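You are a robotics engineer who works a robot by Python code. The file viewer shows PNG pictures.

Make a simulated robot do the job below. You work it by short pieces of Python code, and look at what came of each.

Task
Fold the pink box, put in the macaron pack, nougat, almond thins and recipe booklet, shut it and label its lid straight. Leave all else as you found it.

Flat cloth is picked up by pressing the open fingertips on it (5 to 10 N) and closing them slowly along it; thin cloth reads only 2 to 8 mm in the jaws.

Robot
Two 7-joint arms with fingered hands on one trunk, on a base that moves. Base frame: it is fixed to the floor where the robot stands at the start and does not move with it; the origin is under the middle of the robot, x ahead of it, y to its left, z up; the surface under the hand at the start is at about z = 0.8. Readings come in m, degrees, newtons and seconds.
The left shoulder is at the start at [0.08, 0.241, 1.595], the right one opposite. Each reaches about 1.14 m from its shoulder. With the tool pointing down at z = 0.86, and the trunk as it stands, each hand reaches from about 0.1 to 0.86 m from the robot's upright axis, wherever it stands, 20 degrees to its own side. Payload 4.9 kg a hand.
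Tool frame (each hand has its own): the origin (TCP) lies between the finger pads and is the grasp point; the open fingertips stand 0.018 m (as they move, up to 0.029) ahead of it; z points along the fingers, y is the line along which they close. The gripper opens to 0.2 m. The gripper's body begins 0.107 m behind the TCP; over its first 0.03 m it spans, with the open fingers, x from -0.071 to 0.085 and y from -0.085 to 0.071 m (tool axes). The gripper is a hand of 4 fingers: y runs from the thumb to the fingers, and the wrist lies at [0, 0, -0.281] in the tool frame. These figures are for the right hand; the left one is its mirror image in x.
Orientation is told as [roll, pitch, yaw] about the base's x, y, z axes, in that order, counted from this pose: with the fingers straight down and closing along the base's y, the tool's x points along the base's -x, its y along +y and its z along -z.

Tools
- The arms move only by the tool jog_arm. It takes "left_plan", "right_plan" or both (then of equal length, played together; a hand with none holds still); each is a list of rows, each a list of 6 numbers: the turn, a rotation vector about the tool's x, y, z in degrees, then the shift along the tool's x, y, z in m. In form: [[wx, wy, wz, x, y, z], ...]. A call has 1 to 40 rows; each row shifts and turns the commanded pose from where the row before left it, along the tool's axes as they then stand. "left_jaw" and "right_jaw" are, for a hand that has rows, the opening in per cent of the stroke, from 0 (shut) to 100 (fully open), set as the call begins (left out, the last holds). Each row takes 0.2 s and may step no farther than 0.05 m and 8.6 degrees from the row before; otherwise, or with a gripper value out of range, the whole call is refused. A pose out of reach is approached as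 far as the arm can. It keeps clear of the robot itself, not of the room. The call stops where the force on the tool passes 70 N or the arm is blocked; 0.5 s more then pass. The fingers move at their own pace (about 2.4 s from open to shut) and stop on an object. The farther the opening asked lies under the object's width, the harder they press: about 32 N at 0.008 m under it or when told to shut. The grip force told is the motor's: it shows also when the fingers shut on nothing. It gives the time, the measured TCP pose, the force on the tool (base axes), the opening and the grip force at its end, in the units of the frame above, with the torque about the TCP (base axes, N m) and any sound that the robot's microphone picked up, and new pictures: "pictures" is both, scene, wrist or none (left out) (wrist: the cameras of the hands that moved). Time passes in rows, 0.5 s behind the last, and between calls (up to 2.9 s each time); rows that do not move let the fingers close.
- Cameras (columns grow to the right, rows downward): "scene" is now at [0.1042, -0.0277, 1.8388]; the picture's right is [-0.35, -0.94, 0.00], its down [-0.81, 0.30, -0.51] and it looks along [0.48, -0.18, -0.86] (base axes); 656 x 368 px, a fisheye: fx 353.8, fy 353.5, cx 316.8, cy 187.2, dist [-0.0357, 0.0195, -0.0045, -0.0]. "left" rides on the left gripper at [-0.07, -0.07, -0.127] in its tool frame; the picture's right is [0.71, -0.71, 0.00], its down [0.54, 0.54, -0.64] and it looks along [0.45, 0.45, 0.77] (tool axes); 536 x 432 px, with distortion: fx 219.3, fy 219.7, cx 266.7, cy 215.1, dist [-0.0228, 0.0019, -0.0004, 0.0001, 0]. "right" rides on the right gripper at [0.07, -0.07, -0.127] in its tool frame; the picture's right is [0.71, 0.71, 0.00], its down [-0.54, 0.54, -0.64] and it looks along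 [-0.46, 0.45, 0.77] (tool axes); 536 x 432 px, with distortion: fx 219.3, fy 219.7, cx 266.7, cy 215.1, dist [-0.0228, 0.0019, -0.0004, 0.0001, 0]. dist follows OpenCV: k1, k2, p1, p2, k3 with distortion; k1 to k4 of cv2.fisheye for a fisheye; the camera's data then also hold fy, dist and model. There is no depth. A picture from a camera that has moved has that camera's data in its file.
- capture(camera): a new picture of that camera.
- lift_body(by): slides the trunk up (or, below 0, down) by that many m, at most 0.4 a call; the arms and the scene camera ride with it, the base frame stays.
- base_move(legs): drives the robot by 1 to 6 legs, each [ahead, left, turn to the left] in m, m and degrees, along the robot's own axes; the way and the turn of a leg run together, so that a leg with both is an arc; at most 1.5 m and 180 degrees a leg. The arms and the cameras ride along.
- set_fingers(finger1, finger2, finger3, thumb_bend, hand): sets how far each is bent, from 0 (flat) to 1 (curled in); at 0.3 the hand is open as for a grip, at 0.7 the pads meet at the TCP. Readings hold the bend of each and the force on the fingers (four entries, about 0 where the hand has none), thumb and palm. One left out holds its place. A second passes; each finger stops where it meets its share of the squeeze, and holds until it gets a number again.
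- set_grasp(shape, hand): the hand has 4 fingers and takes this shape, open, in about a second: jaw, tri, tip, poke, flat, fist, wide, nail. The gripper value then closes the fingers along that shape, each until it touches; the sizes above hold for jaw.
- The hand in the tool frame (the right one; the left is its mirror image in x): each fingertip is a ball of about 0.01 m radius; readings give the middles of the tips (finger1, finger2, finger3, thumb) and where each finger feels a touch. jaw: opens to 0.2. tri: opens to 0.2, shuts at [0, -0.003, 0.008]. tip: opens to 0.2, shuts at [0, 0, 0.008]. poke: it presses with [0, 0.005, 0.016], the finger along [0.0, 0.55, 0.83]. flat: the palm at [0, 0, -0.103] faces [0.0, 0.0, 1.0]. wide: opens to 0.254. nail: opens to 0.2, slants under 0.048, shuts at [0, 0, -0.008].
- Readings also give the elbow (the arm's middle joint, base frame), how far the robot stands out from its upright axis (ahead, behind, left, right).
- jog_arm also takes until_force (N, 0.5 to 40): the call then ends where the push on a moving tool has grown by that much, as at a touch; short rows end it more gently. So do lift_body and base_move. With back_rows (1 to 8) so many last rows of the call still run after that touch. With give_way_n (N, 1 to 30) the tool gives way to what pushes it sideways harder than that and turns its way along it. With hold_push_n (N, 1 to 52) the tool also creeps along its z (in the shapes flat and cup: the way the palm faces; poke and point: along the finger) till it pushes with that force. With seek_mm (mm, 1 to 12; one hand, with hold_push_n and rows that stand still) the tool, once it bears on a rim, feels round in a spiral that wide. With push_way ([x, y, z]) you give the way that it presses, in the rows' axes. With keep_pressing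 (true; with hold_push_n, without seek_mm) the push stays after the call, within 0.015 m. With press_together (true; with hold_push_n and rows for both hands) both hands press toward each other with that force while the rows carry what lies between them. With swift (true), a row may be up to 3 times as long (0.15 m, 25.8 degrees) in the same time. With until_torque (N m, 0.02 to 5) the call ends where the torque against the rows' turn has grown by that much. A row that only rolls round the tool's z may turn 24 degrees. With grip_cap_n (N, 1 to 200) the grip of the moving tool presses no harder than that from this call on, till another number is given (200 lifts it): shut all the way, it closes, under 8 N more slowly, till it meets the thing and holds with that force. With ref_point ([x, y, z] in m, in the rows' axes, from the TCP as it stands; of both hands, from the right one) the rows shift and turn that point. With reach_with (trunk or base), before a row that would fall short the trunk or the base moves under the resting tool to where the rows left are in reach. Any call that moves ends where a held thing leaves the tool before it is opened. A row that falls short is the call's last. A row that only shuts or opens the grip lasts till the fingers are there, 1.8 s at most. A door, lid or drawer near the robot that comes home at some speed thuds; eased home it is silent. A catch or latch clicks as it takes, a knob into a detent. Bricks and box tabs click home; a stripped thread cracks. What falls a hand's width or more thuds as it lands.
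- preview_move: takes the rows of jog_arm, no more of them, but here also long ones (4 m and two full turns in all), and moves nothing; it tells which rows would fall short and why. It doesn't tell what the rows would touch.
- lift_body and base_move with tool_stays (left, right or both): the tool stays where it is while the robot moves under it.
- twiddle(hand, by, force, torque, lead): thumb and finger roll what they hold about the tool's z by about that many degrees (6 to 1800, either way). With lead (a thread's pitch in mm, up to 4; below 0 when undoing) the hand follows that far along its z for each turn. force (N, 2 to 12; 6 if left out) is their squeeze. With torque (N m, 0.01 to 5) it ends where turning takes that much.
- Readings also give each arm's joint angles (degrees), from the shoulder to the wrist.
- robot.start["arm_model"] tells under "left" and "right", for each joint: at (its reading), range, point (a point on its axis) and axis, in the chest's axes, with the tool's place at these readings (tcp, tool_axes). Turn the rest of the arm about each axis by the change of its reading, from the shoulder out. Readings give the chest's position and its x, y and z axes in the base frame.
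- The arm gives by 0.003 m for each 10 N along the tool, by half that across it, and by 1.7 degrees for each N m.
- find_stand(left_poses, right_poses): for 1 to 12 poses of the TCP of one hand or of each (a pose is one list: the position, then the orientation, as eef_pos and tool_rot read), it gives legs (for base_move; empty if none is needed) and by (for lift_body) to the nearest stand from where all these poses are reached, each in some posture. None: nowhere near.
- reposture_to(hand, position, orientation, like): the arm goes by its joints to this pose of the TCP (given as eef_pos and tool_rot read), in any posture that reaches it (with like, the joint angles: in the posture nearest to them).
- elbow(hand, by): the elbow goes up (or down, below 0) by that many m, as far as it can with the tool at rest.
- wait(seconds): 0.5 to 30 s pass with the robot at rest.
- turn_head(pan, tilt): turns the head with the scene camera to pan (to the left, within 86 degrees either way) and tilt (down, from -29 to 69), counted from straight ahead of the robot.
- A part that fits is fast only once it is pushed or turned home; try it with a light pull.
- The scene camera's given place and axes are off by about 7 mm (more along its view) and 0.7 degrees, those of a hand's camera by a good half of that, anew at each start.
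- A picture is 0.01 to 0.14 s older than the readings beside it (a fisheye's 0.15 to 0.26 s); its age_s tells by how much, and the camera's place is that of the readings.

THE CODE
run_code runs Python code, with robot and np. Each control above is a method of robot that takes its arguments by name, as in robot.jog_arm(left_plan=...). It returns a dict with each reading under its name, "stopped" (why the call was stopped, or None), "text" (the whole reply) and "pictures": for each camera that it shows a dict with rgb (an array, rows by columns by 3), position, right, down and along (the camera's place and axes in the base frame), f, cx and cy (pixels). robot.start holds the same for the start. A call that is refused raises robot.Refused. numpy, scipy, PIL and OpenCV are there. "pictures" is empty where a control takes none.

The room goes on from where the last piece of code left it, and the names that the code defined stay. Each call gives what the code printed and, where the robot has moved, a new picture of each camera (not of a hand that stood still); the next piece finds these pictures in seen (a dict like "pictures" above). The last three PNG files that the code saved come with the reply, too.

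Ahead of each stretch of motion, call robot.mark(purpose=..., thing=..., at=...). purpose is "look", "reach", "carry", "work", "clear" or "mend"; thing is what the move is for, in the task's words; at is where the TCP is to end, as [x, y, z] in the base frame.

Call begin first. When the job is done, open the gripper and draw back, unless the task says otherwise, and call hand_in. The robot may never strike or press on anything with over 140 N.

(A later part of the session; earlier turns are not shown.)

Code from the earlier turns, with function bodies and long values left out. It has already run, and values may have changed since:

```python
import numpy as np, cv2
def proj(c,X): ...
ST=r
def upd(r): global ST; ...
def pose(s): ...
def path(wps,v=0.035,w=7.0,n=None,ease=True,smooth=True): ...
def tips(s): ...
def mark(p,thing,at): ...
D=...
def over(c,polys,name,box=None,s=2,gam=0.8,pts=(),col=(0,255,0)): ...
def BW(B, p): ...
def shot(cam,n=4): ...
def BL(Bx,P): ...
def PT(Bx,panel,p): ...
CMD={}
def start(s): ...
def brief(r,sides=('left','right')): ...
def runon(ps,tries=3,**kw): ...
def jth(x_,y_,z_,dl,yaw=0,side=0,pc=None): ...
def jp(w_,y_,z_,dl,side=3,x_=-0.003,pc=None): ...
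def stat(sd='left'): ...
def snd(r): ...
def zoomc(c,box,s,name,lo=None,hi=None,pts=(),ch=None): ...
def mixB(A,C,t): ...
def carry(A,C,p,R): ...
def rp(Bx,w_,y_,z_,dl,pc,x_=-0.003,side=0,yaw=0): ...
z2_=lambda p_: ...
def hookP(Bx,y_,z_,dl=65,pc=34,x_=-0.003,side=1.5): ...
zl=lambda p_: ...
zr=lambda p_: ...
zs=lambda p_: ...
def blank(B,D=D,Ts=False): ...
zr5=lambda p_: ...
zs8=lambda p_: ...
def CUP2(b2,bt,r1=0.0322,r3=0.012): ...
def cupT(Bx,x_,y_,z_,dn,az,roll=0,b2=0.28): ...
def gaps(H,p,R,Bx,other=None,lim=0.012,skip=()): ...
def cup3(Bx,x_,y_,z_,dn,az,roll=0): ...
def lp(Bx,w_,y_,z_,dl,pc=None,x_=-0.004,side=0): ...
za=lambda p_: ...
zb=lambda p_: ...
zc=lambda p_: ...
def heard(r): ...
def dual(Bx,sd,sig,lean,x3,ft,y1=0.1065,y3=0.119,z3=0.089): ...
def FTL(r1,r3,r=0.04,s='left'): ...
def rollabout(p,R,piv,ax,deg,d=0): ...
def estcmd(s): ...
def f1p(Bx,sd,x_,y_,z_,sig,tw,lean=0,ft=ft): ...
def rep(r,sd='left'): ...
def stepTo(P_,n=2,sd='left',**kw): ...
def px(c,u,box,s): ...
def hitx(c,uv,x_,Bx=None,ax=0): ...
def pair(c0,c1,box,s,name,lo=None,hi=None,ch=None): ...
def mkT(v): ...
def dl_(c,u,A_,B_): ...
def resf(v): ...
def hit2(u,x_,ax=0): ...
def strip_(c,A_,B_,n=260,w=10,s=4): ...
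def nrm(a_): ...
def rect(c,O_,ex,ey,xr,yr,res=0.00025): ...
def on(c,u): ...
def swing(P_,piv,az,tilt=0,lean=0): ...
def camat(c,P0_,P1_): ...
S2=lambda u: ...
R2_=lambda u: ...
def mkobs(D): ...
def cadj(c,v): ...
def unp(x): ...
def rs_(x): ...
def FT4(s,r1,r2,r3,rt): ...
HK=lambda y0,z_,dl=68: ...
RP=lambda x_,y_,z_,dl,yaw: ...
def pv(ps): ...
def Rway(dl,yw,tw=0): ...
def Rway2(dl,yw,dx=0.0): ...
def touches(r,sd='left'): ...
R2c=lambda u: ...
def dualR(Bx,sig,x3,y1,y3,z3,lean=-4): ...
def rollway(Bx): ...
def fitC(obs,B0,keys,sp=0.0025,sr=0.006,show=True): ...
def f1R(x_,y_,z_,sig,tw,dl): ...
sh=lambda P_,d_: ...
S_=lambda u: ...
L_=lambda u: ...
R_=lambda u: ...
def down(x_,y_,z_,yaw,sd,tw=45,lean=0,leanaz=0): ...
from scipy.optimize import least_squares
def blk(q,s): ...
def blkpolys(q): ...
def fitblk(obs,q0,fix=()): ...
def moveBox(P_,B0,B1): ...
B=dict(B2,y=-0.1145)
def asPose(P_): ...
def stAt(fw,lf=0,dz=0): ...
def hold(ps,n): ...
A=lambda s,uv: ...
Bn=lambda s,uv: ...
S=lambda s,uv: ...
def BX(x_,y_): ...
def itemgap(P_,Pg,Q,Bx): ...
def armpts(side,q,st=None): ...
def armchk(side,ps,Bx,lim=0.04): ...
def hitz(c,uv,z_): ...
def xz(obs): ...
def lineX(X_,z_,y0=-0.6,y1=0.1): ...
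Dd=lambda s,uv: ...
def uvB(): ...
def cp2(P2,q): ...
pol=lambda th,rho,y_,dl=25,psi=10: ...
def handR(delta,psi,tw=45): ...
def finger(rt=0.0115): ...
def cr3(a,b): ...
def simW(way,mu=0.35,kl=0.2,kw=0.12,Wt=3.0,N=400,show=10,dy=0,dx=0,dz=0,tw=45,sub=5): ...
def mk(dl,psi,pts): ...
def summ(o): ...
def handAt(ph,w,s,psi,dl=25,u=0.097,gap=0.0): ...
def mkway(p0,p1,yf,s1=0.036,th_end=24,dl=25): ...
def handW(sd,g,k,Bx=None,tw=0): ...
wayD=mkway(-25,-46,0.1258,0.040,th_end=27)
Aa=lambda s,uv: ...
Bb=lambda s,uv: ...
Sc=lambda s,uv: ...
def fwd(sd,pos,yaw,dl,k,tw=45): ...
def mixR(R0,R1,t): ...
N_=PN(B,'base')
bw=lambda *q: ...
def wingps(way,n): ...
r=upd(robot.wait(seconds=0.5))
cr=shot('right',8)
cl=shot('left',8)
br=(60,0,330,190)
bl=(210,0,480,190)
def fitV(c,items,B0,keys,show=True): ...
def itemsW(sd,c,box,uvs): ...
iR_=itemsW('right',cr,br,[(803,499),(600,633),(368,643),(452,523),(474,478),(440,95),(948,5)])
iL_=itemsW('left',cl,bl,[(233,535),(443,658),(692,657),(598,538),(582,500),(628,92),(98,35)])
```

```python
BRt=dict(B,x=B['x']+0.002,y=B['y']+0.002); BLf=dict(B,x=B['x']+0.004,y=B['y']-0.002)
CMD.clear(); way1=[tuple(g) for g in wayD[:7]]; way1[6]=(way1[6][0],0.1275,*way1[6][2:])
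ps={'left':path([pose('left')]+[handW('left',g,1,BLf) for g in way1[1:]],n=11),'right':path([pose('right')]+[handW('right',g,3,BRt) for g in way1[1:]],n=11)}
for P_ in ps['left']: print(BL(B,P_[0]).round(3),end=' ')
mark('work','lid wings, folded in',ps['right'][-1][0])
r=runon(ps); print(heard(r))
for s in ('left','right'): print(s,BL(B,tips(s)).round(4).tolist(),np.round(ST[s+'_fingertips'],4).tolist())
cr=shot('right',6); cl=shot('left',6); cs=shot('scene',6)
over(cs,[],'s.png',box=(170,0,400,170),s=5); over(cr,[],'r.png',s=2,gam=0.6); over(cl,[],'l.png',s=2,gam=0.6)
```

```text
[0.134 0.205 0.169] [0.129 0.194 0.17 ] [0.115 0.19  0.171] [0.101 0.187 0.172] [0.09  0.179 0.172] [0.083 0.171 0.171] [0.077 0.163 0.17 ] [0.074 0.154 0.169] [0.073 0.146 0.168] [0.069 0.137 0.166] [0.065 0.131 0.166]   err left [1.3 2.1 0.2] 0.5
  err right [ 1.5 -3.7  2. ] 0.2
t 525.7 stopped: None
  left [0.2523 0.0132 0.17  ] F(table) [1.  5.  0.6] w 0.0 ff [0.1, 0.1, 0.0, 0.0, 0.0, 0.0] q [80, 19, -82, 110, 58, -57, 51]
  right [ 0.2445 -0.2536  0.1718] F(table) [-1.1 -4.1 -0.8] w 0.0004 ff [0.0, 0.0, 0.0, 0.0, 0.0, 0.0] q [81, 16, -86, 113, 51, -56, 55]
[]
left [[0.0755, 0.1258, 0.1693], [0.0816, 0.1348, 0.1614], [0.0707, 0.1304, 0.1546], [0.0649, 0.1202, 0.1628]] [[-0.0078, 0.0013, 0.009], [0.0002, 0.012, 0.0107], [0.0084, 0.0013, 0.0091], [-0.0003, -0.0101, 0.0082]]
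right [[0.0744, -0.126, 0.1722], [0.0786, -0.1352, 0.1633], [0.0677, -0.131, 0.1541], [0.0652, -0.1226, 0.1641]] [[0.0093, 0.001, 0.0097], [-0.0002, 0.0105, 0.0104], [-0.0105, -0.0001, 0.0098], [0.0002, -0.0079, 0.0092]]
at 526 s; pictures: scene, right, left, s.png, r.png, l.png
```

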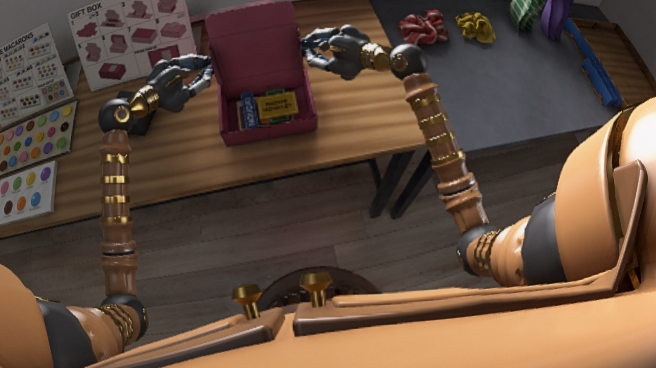

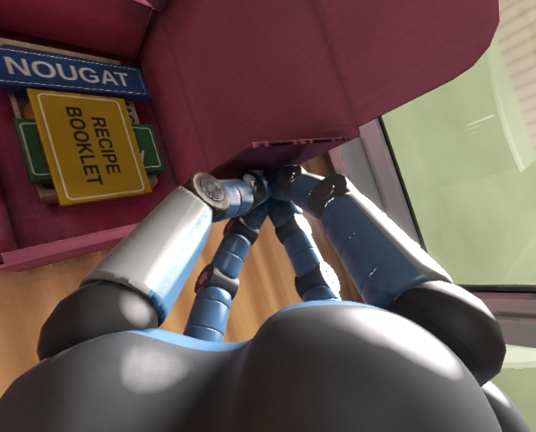

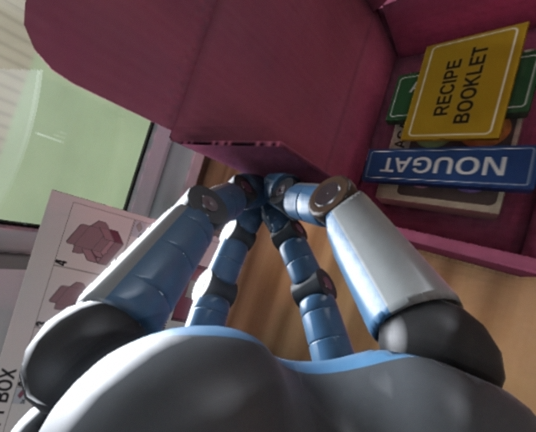

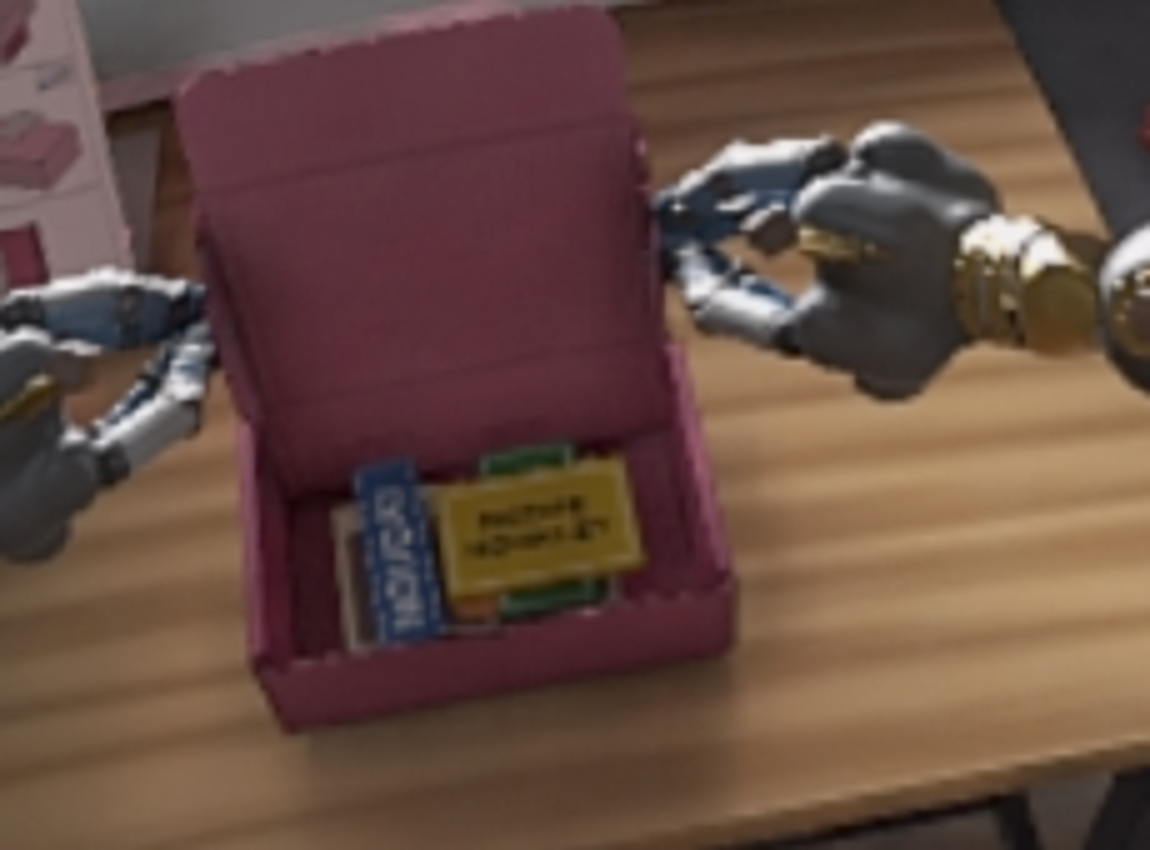

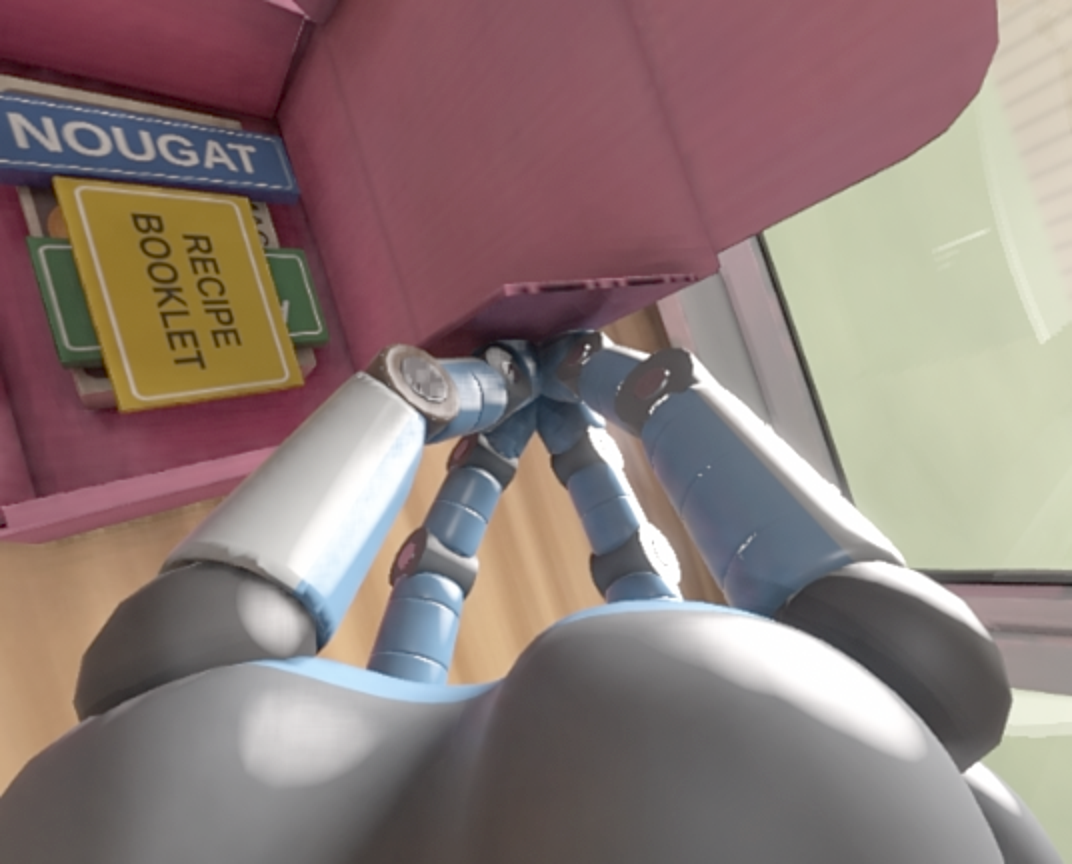

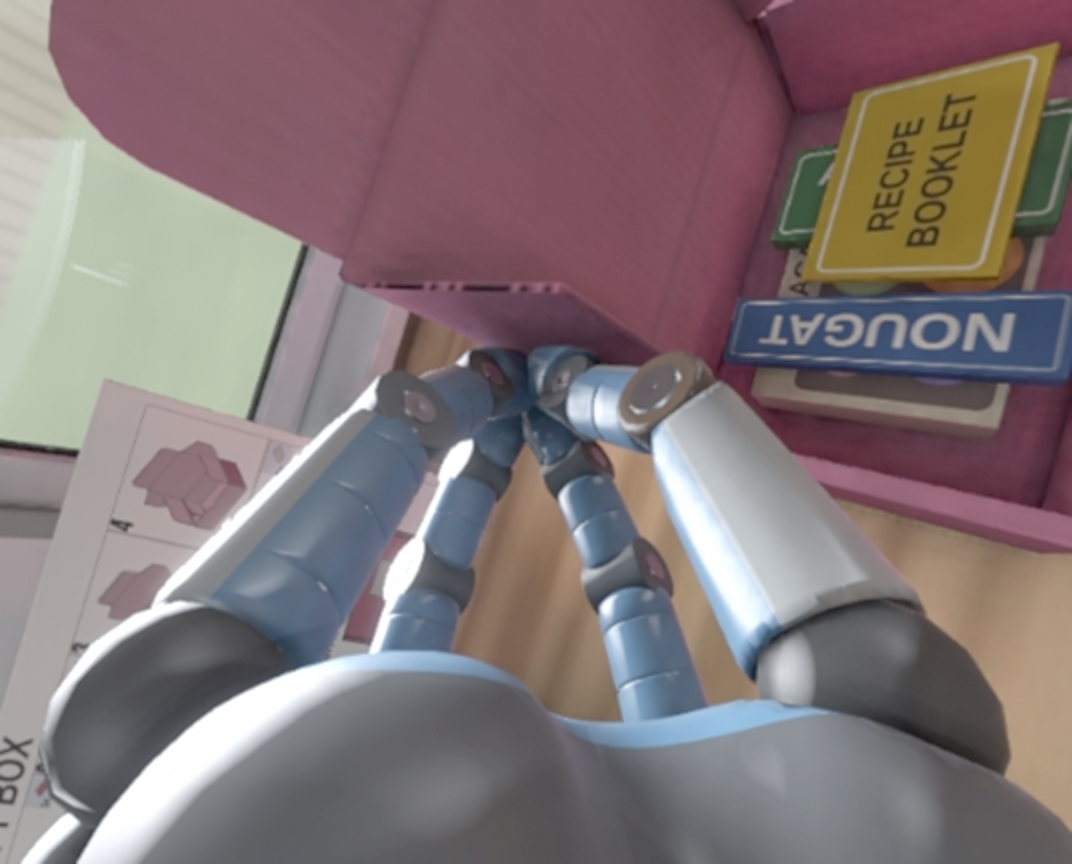

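```python
estcmd('left'); estcmd('right')
B1=dict(B,wL=88,wR=88,lid=3)
P2=lambda c,uv:px(c,uv,(0,0),2)
pt=lambda *q:(lambda Bx,b:np.ravel(BW(Bx,list(q))))
vt=lambda k,i:(lambda Bx,b:b[k][i])
iR_=[(vt('wR',4),P2(cr,(504,288))),(vt('wR',6),P2(cr,(699,277))),(vt('lid',1),P2(cr,(719,270))),(pt(0.0776,0.1164,0.001),P2(cr,(277,118))),(pt(0.074,0.1164,0.0787),P2(cr,(305,17))),(pt(-0.074,-0.1164,0.0787),P2(cr,(2,508)))]
iL_=[(vt('wL',4),P2(cl,(563,287))),(vt('wL',6),P2(cl,(361,287))),(vt('lid',2),P2(cl,(341,273))),(pt(0.0776,-0.1164,0.001),P2(cl,(793,113))),(pt(0.074,-0.1164,0.0787),P2(cl,(760,20)))]
fr_=fitV(cr,iR_,B1,['x','y','lid','wR']); fl_=fitV(cl,iL_,B1,['x','y','lid','wL'])
print(fr_['wR'],fl_['wL'])
over(cr,list(blank(fr_).values()),'r.png',box=(0,0,400,290),s=3,gam=0.6); over(cl,list(blank(fl_).values()),'l.png',box=(136,0,536,290),s=3,gam=0.6)
over(cs,list(blank(dict(B1,wL=fl_['wL'],wR=fr_['wR'],lid=fr_['lid'])).values()),'s.png',box=(190,0,330,150),s=7,gam=0.6)
```

```text
{'x': -6.1, 'y': 1.0, 'lid': -5.8, 'wR': 4.9} [ 2.7 -0.8 -6.4  2.5 -5.3  0.8 -1.7  0.3 -4.6 -1.8  4.5  0.9]
{'x': 1.4, 'y': -0.4, 'lid': -2.1, 'wL': 7.6} [-0.3 -0.1  1.7  0.3 -0.3  1.7 -3.   1.8  0.4 -4.9]
92.86544535503798 95.59136058583412
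at 526 s; pictures: r.png, l.png, s.png
```

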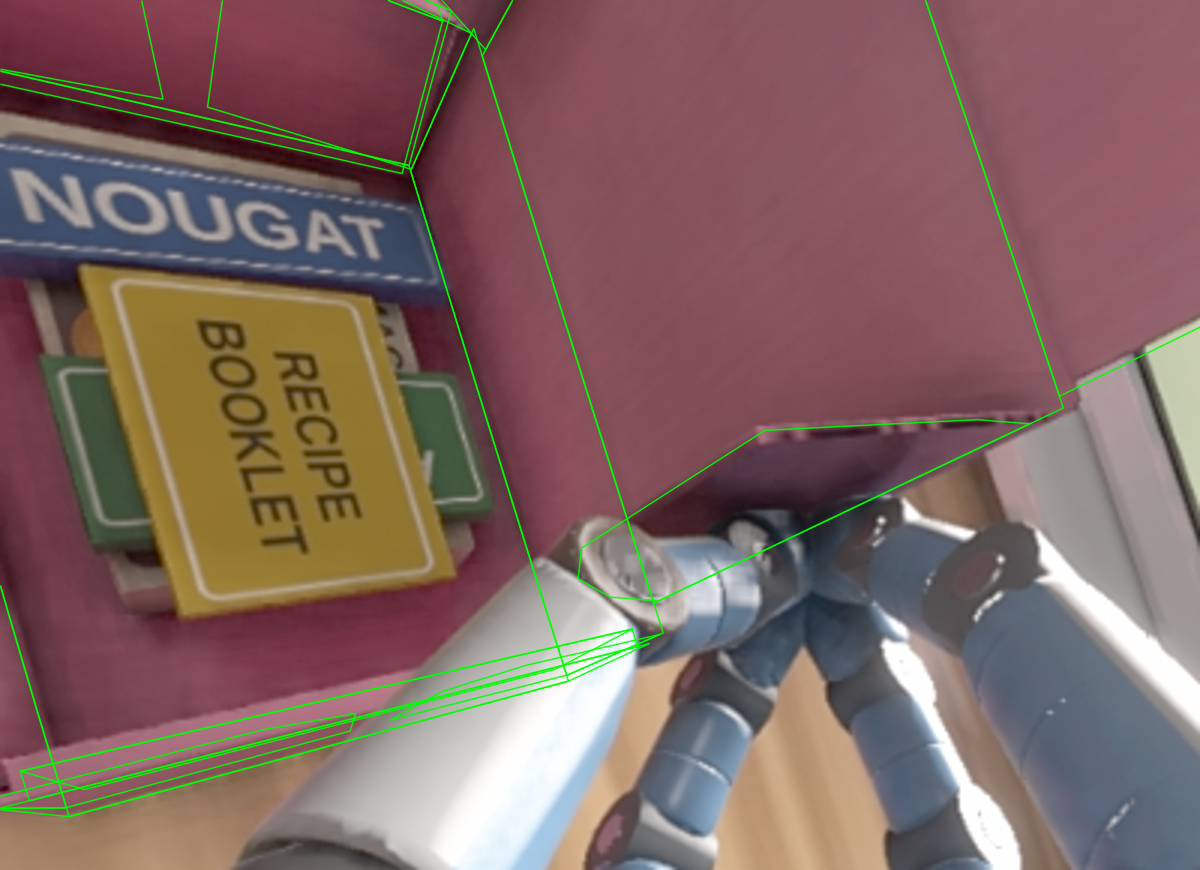

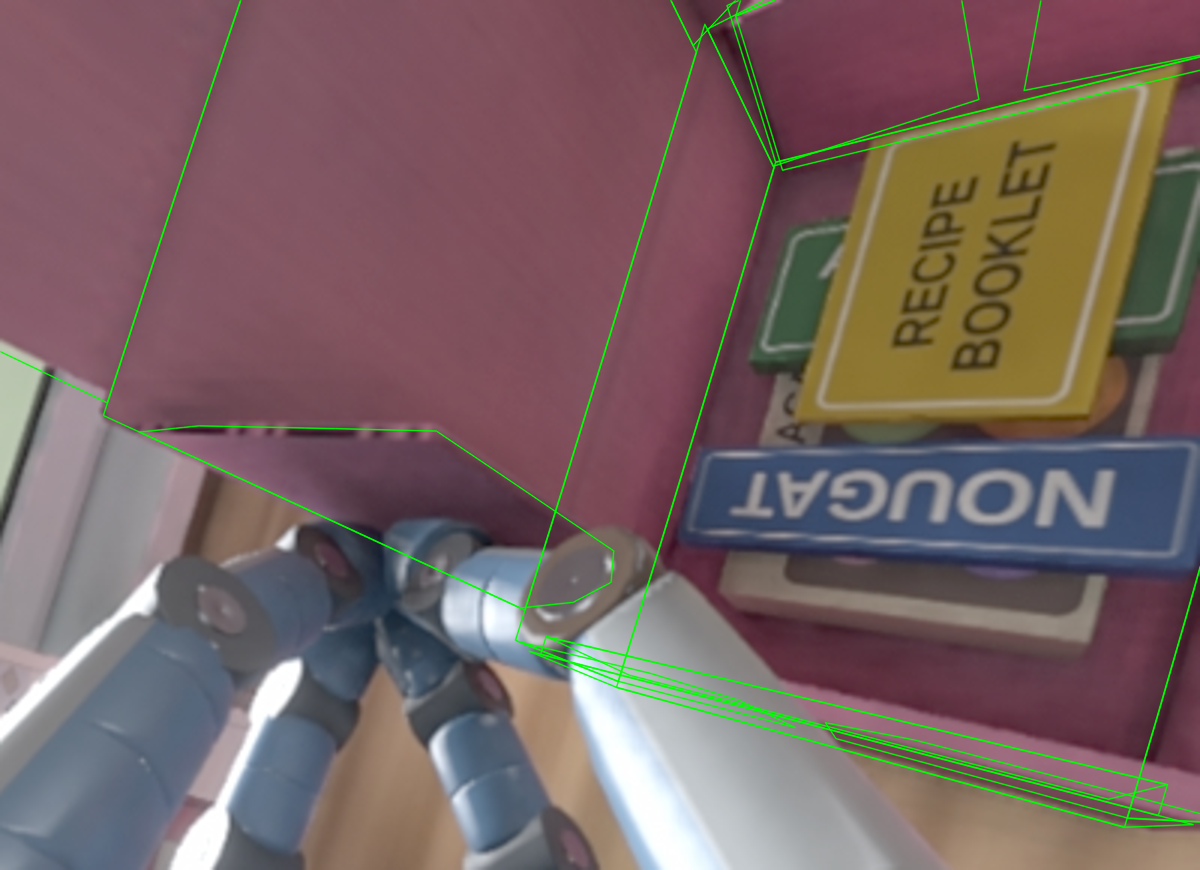

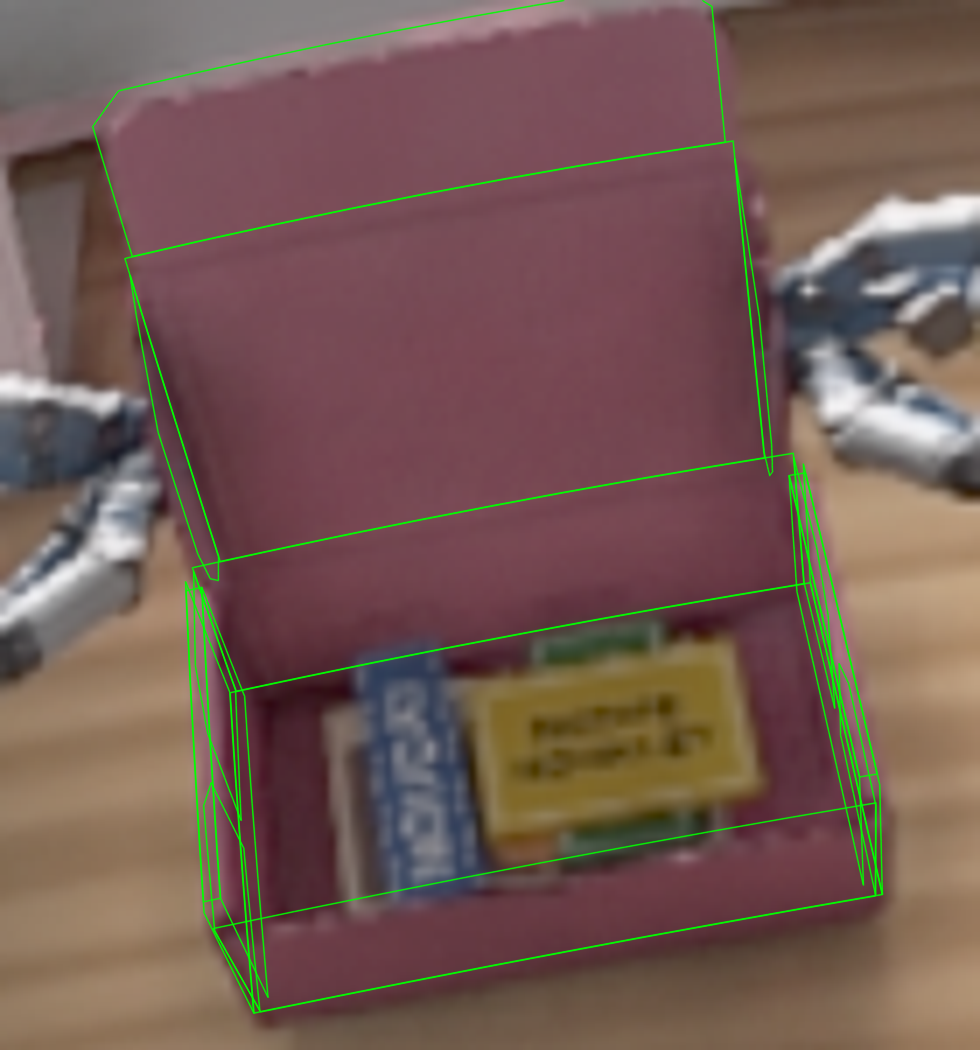

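```python
def arcps(P_,dth,n,xh=0.080,zh=0.076,dy=0):
    q=np.ravel(BL(B,P_[0]+0.008*P_[1][:,2])); rho=np.hypot(q[0]-xh,q[2]-zh); th=np.arctan2(q[2]-zh,xh-q[0]); o=[]
    for t in np.linspace(0,1,7):
        a=th-np.radians(dth)*t; o.append((bw(xh-rho*np.cos(a),q[1]+dy*t,zh+rho*np.sin(a))-0.008*P_[1][:,2],P_[1]))
    return path(o,n=n)
ps={s:arcps(start(s),30,5) for s in ('left','right')}
mark('work','lid, swung down with its wings held in',ps['right'][-1][0])
r=runon(ps); print(heard(r))
for s in ('left','right'): print(s,BL(B,tips(s)).round(4).tolist())
cr=shot('right',6); cl=shot('left',6); cs=shot('scene',6)
over(cs,[],'s.png',box=(190,0,340,150),s=7,gam=0.6); over(cr,[],'r.png',s=2,gam=0.6); over(cl,[],'l.png',s=2,gam=0.6)
```

```text
err left [-0.6  0.9 -0.5] 0.1
  err right [-1.3  0.1 -0.4] 0.0
t 527.1 stopped: None
  left [0.2092 0.0127 0.1532] F(table) [0.2 2.6 0.9] w 0.0 ff [0.0, 0.0, 0.1, 0.1, 0.2, 0.0] q [99, 16, -99, 114, 58, -59, 47]
  right [ 0.2007 -0.2506  0.155 ] F(table) [ 0.6 -1.6  0.6] w 0.0004 ff [0.0, 0.0, 0.0, 0.1, 0.0, 0.0] q [99, 20, -107, 117, 51, -52, 57]
[]
left [[0.0324, 0.1243, 0.1525], [0.0385, 0.1333, 0.1446], [0.0276, 0.1289, 0.1378], [0.0218, 0.1187, 0.146]]
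right [[0.0305, -0.124, 0.1554], [0.0347, -0.1332, 0.1464], [0.0238, -0.129, 0.1373], [0.0213, -0.1206, 0.1473]]
at 527 s; pictures: scene, right, left, s.png, r.png, l.png
```

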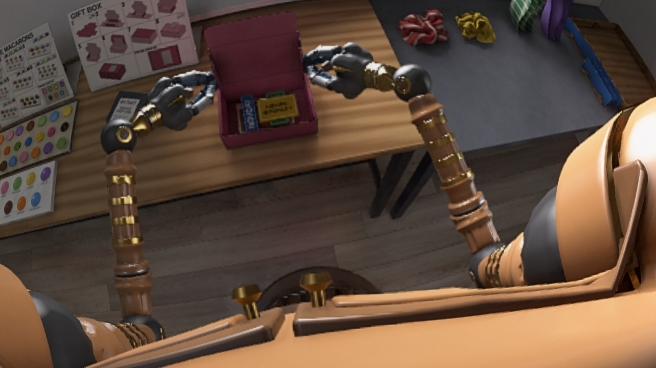

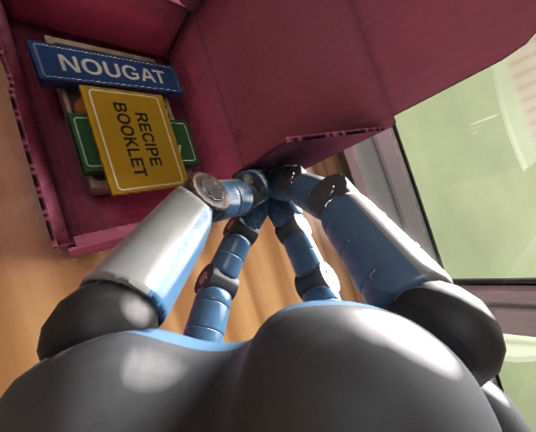

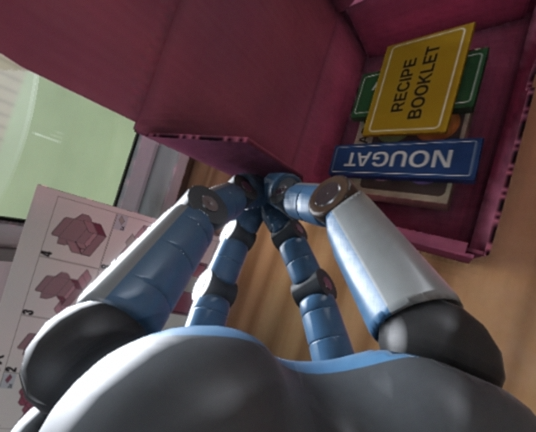

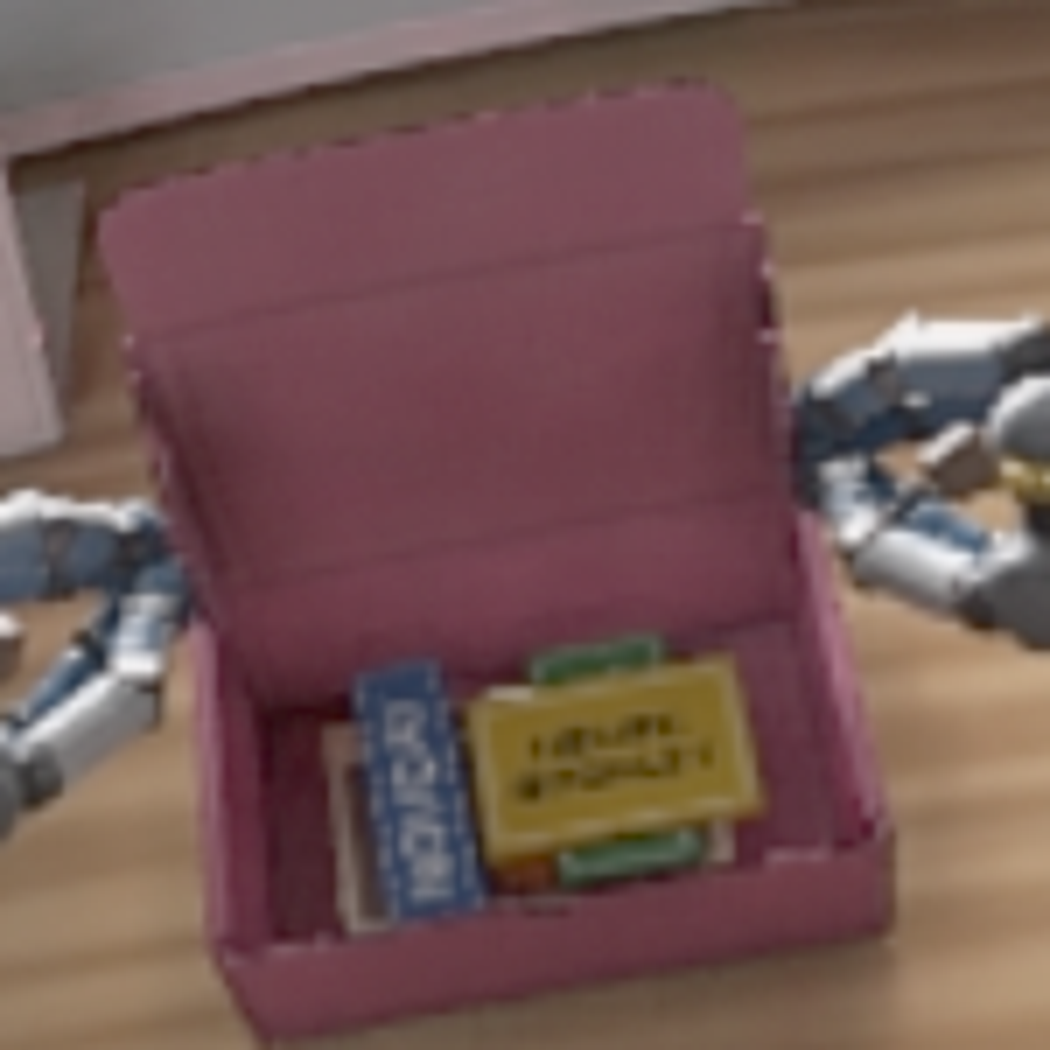

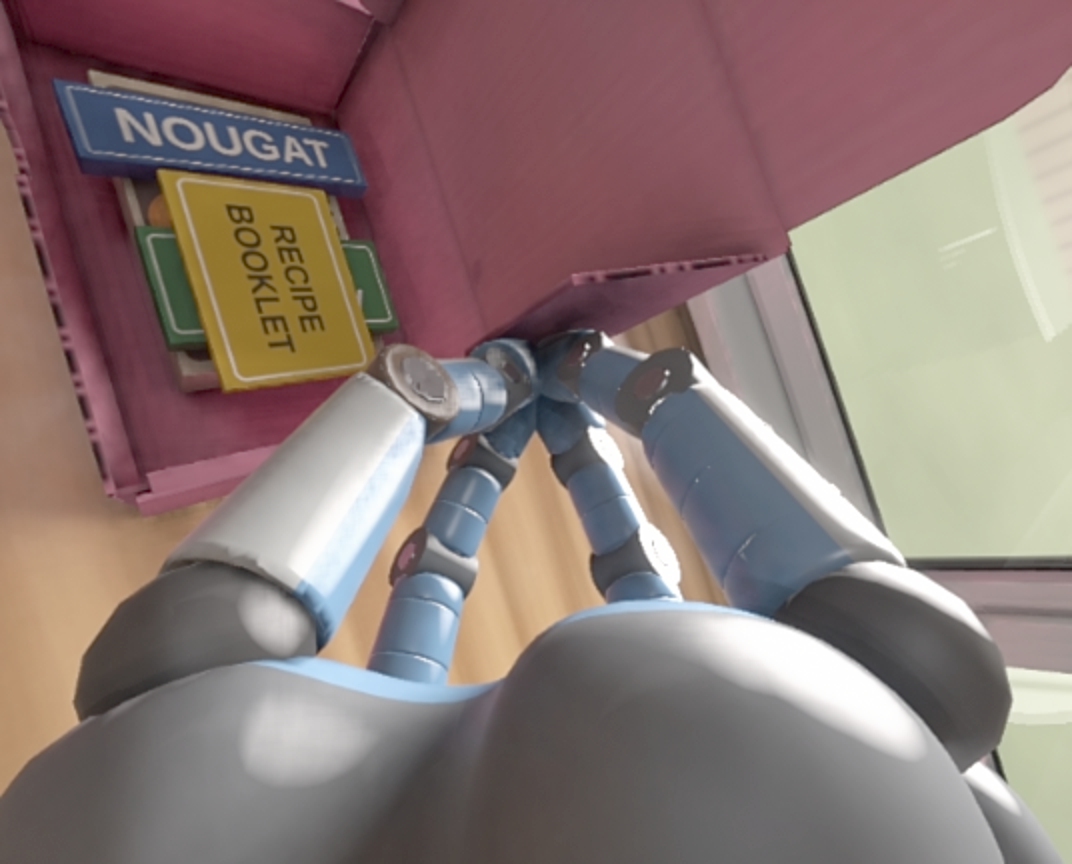

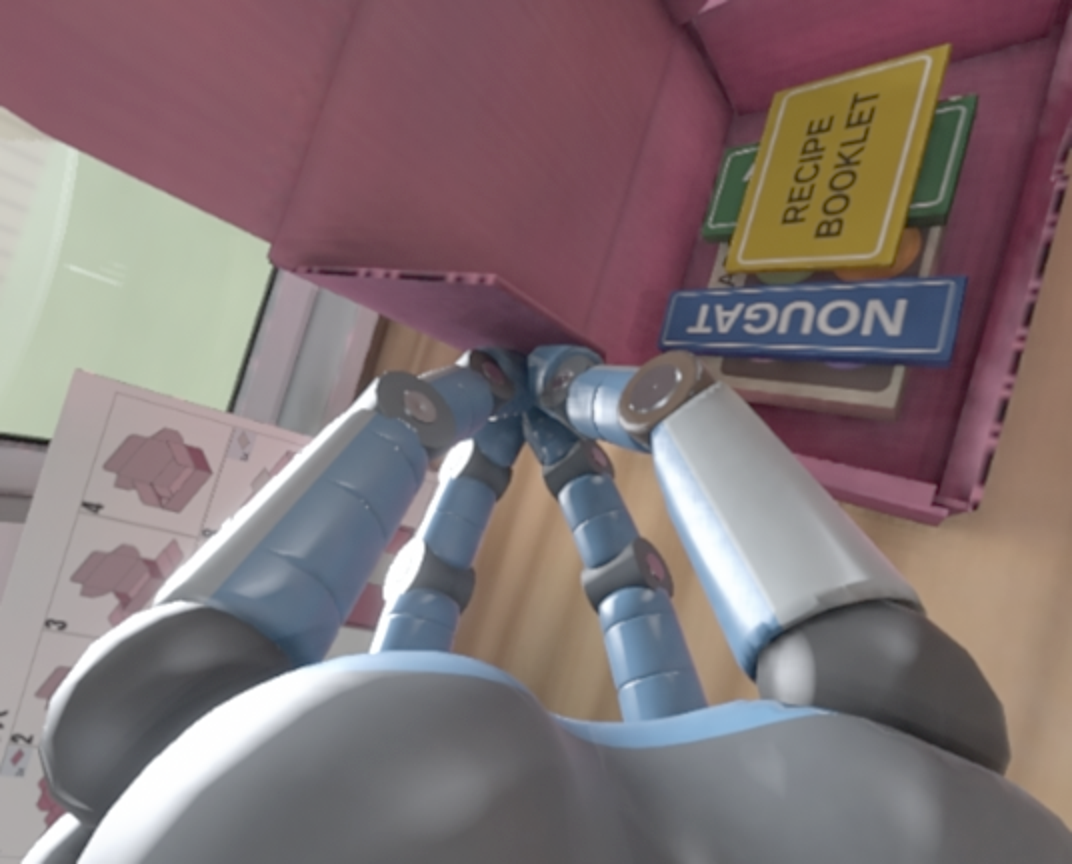

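```python
def fitM(views,B0,keys,sp=0.002,show=True):
    "views: (cam, items); each camera may be off by a small shift"
    nk=len(keys)
    def mkB(v):
        Bx=dict(B0)
        for i,k in enumerate(keys): Bx[k]=B0.get(k,0)+v[i]
        return Bx
    def res(v):
        Bx=mkB(v); bl_=blank(Bx); o=[]
        for j,(c,items) in enumerate(views):
            d=v[nk+3*j:nk+3*j+3]; o+=[np.array(proj(c,f(Bx,bl_)+d)).ravel()-uv for f,uv in items]; o.append(d/sp)
        return np.concatenate(o)
    s=least_squares(res,np.zeros(nk+3*len(views)),x_scale=[0.002 if k in ('x','y','z') else 2 for k in keys]+[0.002]*3*len(views),loss='soft_l1',f_scale=1.5); Bx=mkB(s.x)
    if show: print({k:round(float(Bx[k]),4 if k in ('x','y','z') else 1) for k in keys},'cam off',[(N_.T@s.x[nk+3*j:nk+3*j+3]*1000).round(1).tolist() for j in range(len(views))]); print(res(s.x).round(1))
    return Bx,[s.x[nk+3*j:nk+3*j+3] for j in range(len(views))]
print(BL(B,blank(B)['F']).round(3))
iR_=[(vt('wR',4),P2(cr,(573,276))),(vt('wR',6),P2(cr,(765,259))),(vt('lid',1),P2(cr,(790,247))),(pt(0.0776,0.1164,0.001),P2(cr,(337,110))),(pt(0.074,0.1164,0.0787),P2(cr,(373,17))),(pt(-0.074,-0.1164,0.0787),P2(cr,(147,474))),(pt(-0.0788,-0.1252,0.0775),P2(cr,(139,513))),(vt('F',1),P2(cr,(108,497))),(pt(-0.0776,0.1164,0.001),P2(cr,(22,42)))]
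iL_=[(vt('wL',4),P2(cl,(495,277))),(vt('wL',6),P2(cl,(298,271))),(vt('lid',2),P2(cl,(271,260))),(pt(0.0776,-0.1164,0.001),P2(cl,(733,115))),(pt(0.074,-0.1164,0.0787),P2(cl,(700,12))),(pt(-0.074,0.1164,0.0787),P2(cl,(935,484))),(pt(-0.0788,0.1252,0.0775),P2(cl,(940,524))),(vt('F',2),P2(cl,(977,508))),(pt(-0.0776,-0.1164,0.001),P2(cl,(1052,37)))]
B2,offs=fitM([(cr,iR_),(cl,iL_)],dict(B,wL=90,wR=90,lid=10),['x','y','yaw','B','F','lid','wL','wR'])
over(cr,[P_+offs[0] for P_ in blank(B2).values()],'r.png',box=(0,0,420,290),s=3,gam=0.6); over(cl,[P_+offs[1] for P_ in blank(B2).values()],'l.png',box=(116,0,536,290),s=3,gam=0.6)
over(cs,list(blank(B2).values()),'s.png',box=(190,0,340,160),s=6,gam=0.6)
def lidco(Bx,P_):
    L_=BL(Bx,blank(Bx)['lid']); h=L_[0]*[1,0,1]; eu=(L_[1]-L_[0]); eu/=np.linalg.norm(eu); en=np.array([-eu[2],0,eu[0]]); q=np.atleast_2d(BL(Bx,P_)); return np.c_[(q-h)@eu,(q-h)@en,q[:,1]].round(4),round(float(np.degrees(np.arctan2(eu[2],-eu[0]))),1)
print(lidco(B2,tips('right')-offs[0])); print(lidco(B2,tips('left')-offs[1]))
```

```text
[[-0.079 -0.121  0.   ]
 [-0.085 -0.121  0.076]
 [-0.085  0.121  0.076]
 [-0.079  0.121  0.   ]]
{'x': 0.1685, 'y': -0.1175, 'yaw': -1.4, 'B': 84.2, 'F': 84.3, 'lid': 6.8, 'wL': 96.0, 'wR': 93.4} cam off [[-1.5, 0.6, 3.4], [1.5, -0.6, 0.5]]
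[ 0.4 -0.1 -0.9  0.3 -0.8  0.2 -0.5  1.5 -0.5 -3.3  2.9  1.1  1.6 -3.1
  0.1  3.3 -5.6 -5.3 -0.7  0.4  1.7 -0.7 -0.1  1.   0.2  1.5 -0.3  1.5
 -0.4 -0.8 -0.5 -3.2  2.7 -0.  -1.3 -0.7  5.1  9.9 -5.1  0.7 -0.4  0.2]
(array([[ 0.0765,  0.0385, -0.1247],
       [ 0.0675,  0.0345, -0.1339],
       [ 0.0586,  0.0455, -0.1297],
       [ 0.0686,  0.0479, -0.1213]]), 89.0)
(array([[0.0766, 0.0398, 0.1247],
       [0.0686, 0.0339, 0.1337],
       [0.062 , 0.0449, 0.1293],
       [0.0703, 0.0506, 0.1191]]), 89.0)
at 527 s; pictures: r.png, l.png, s.png
```

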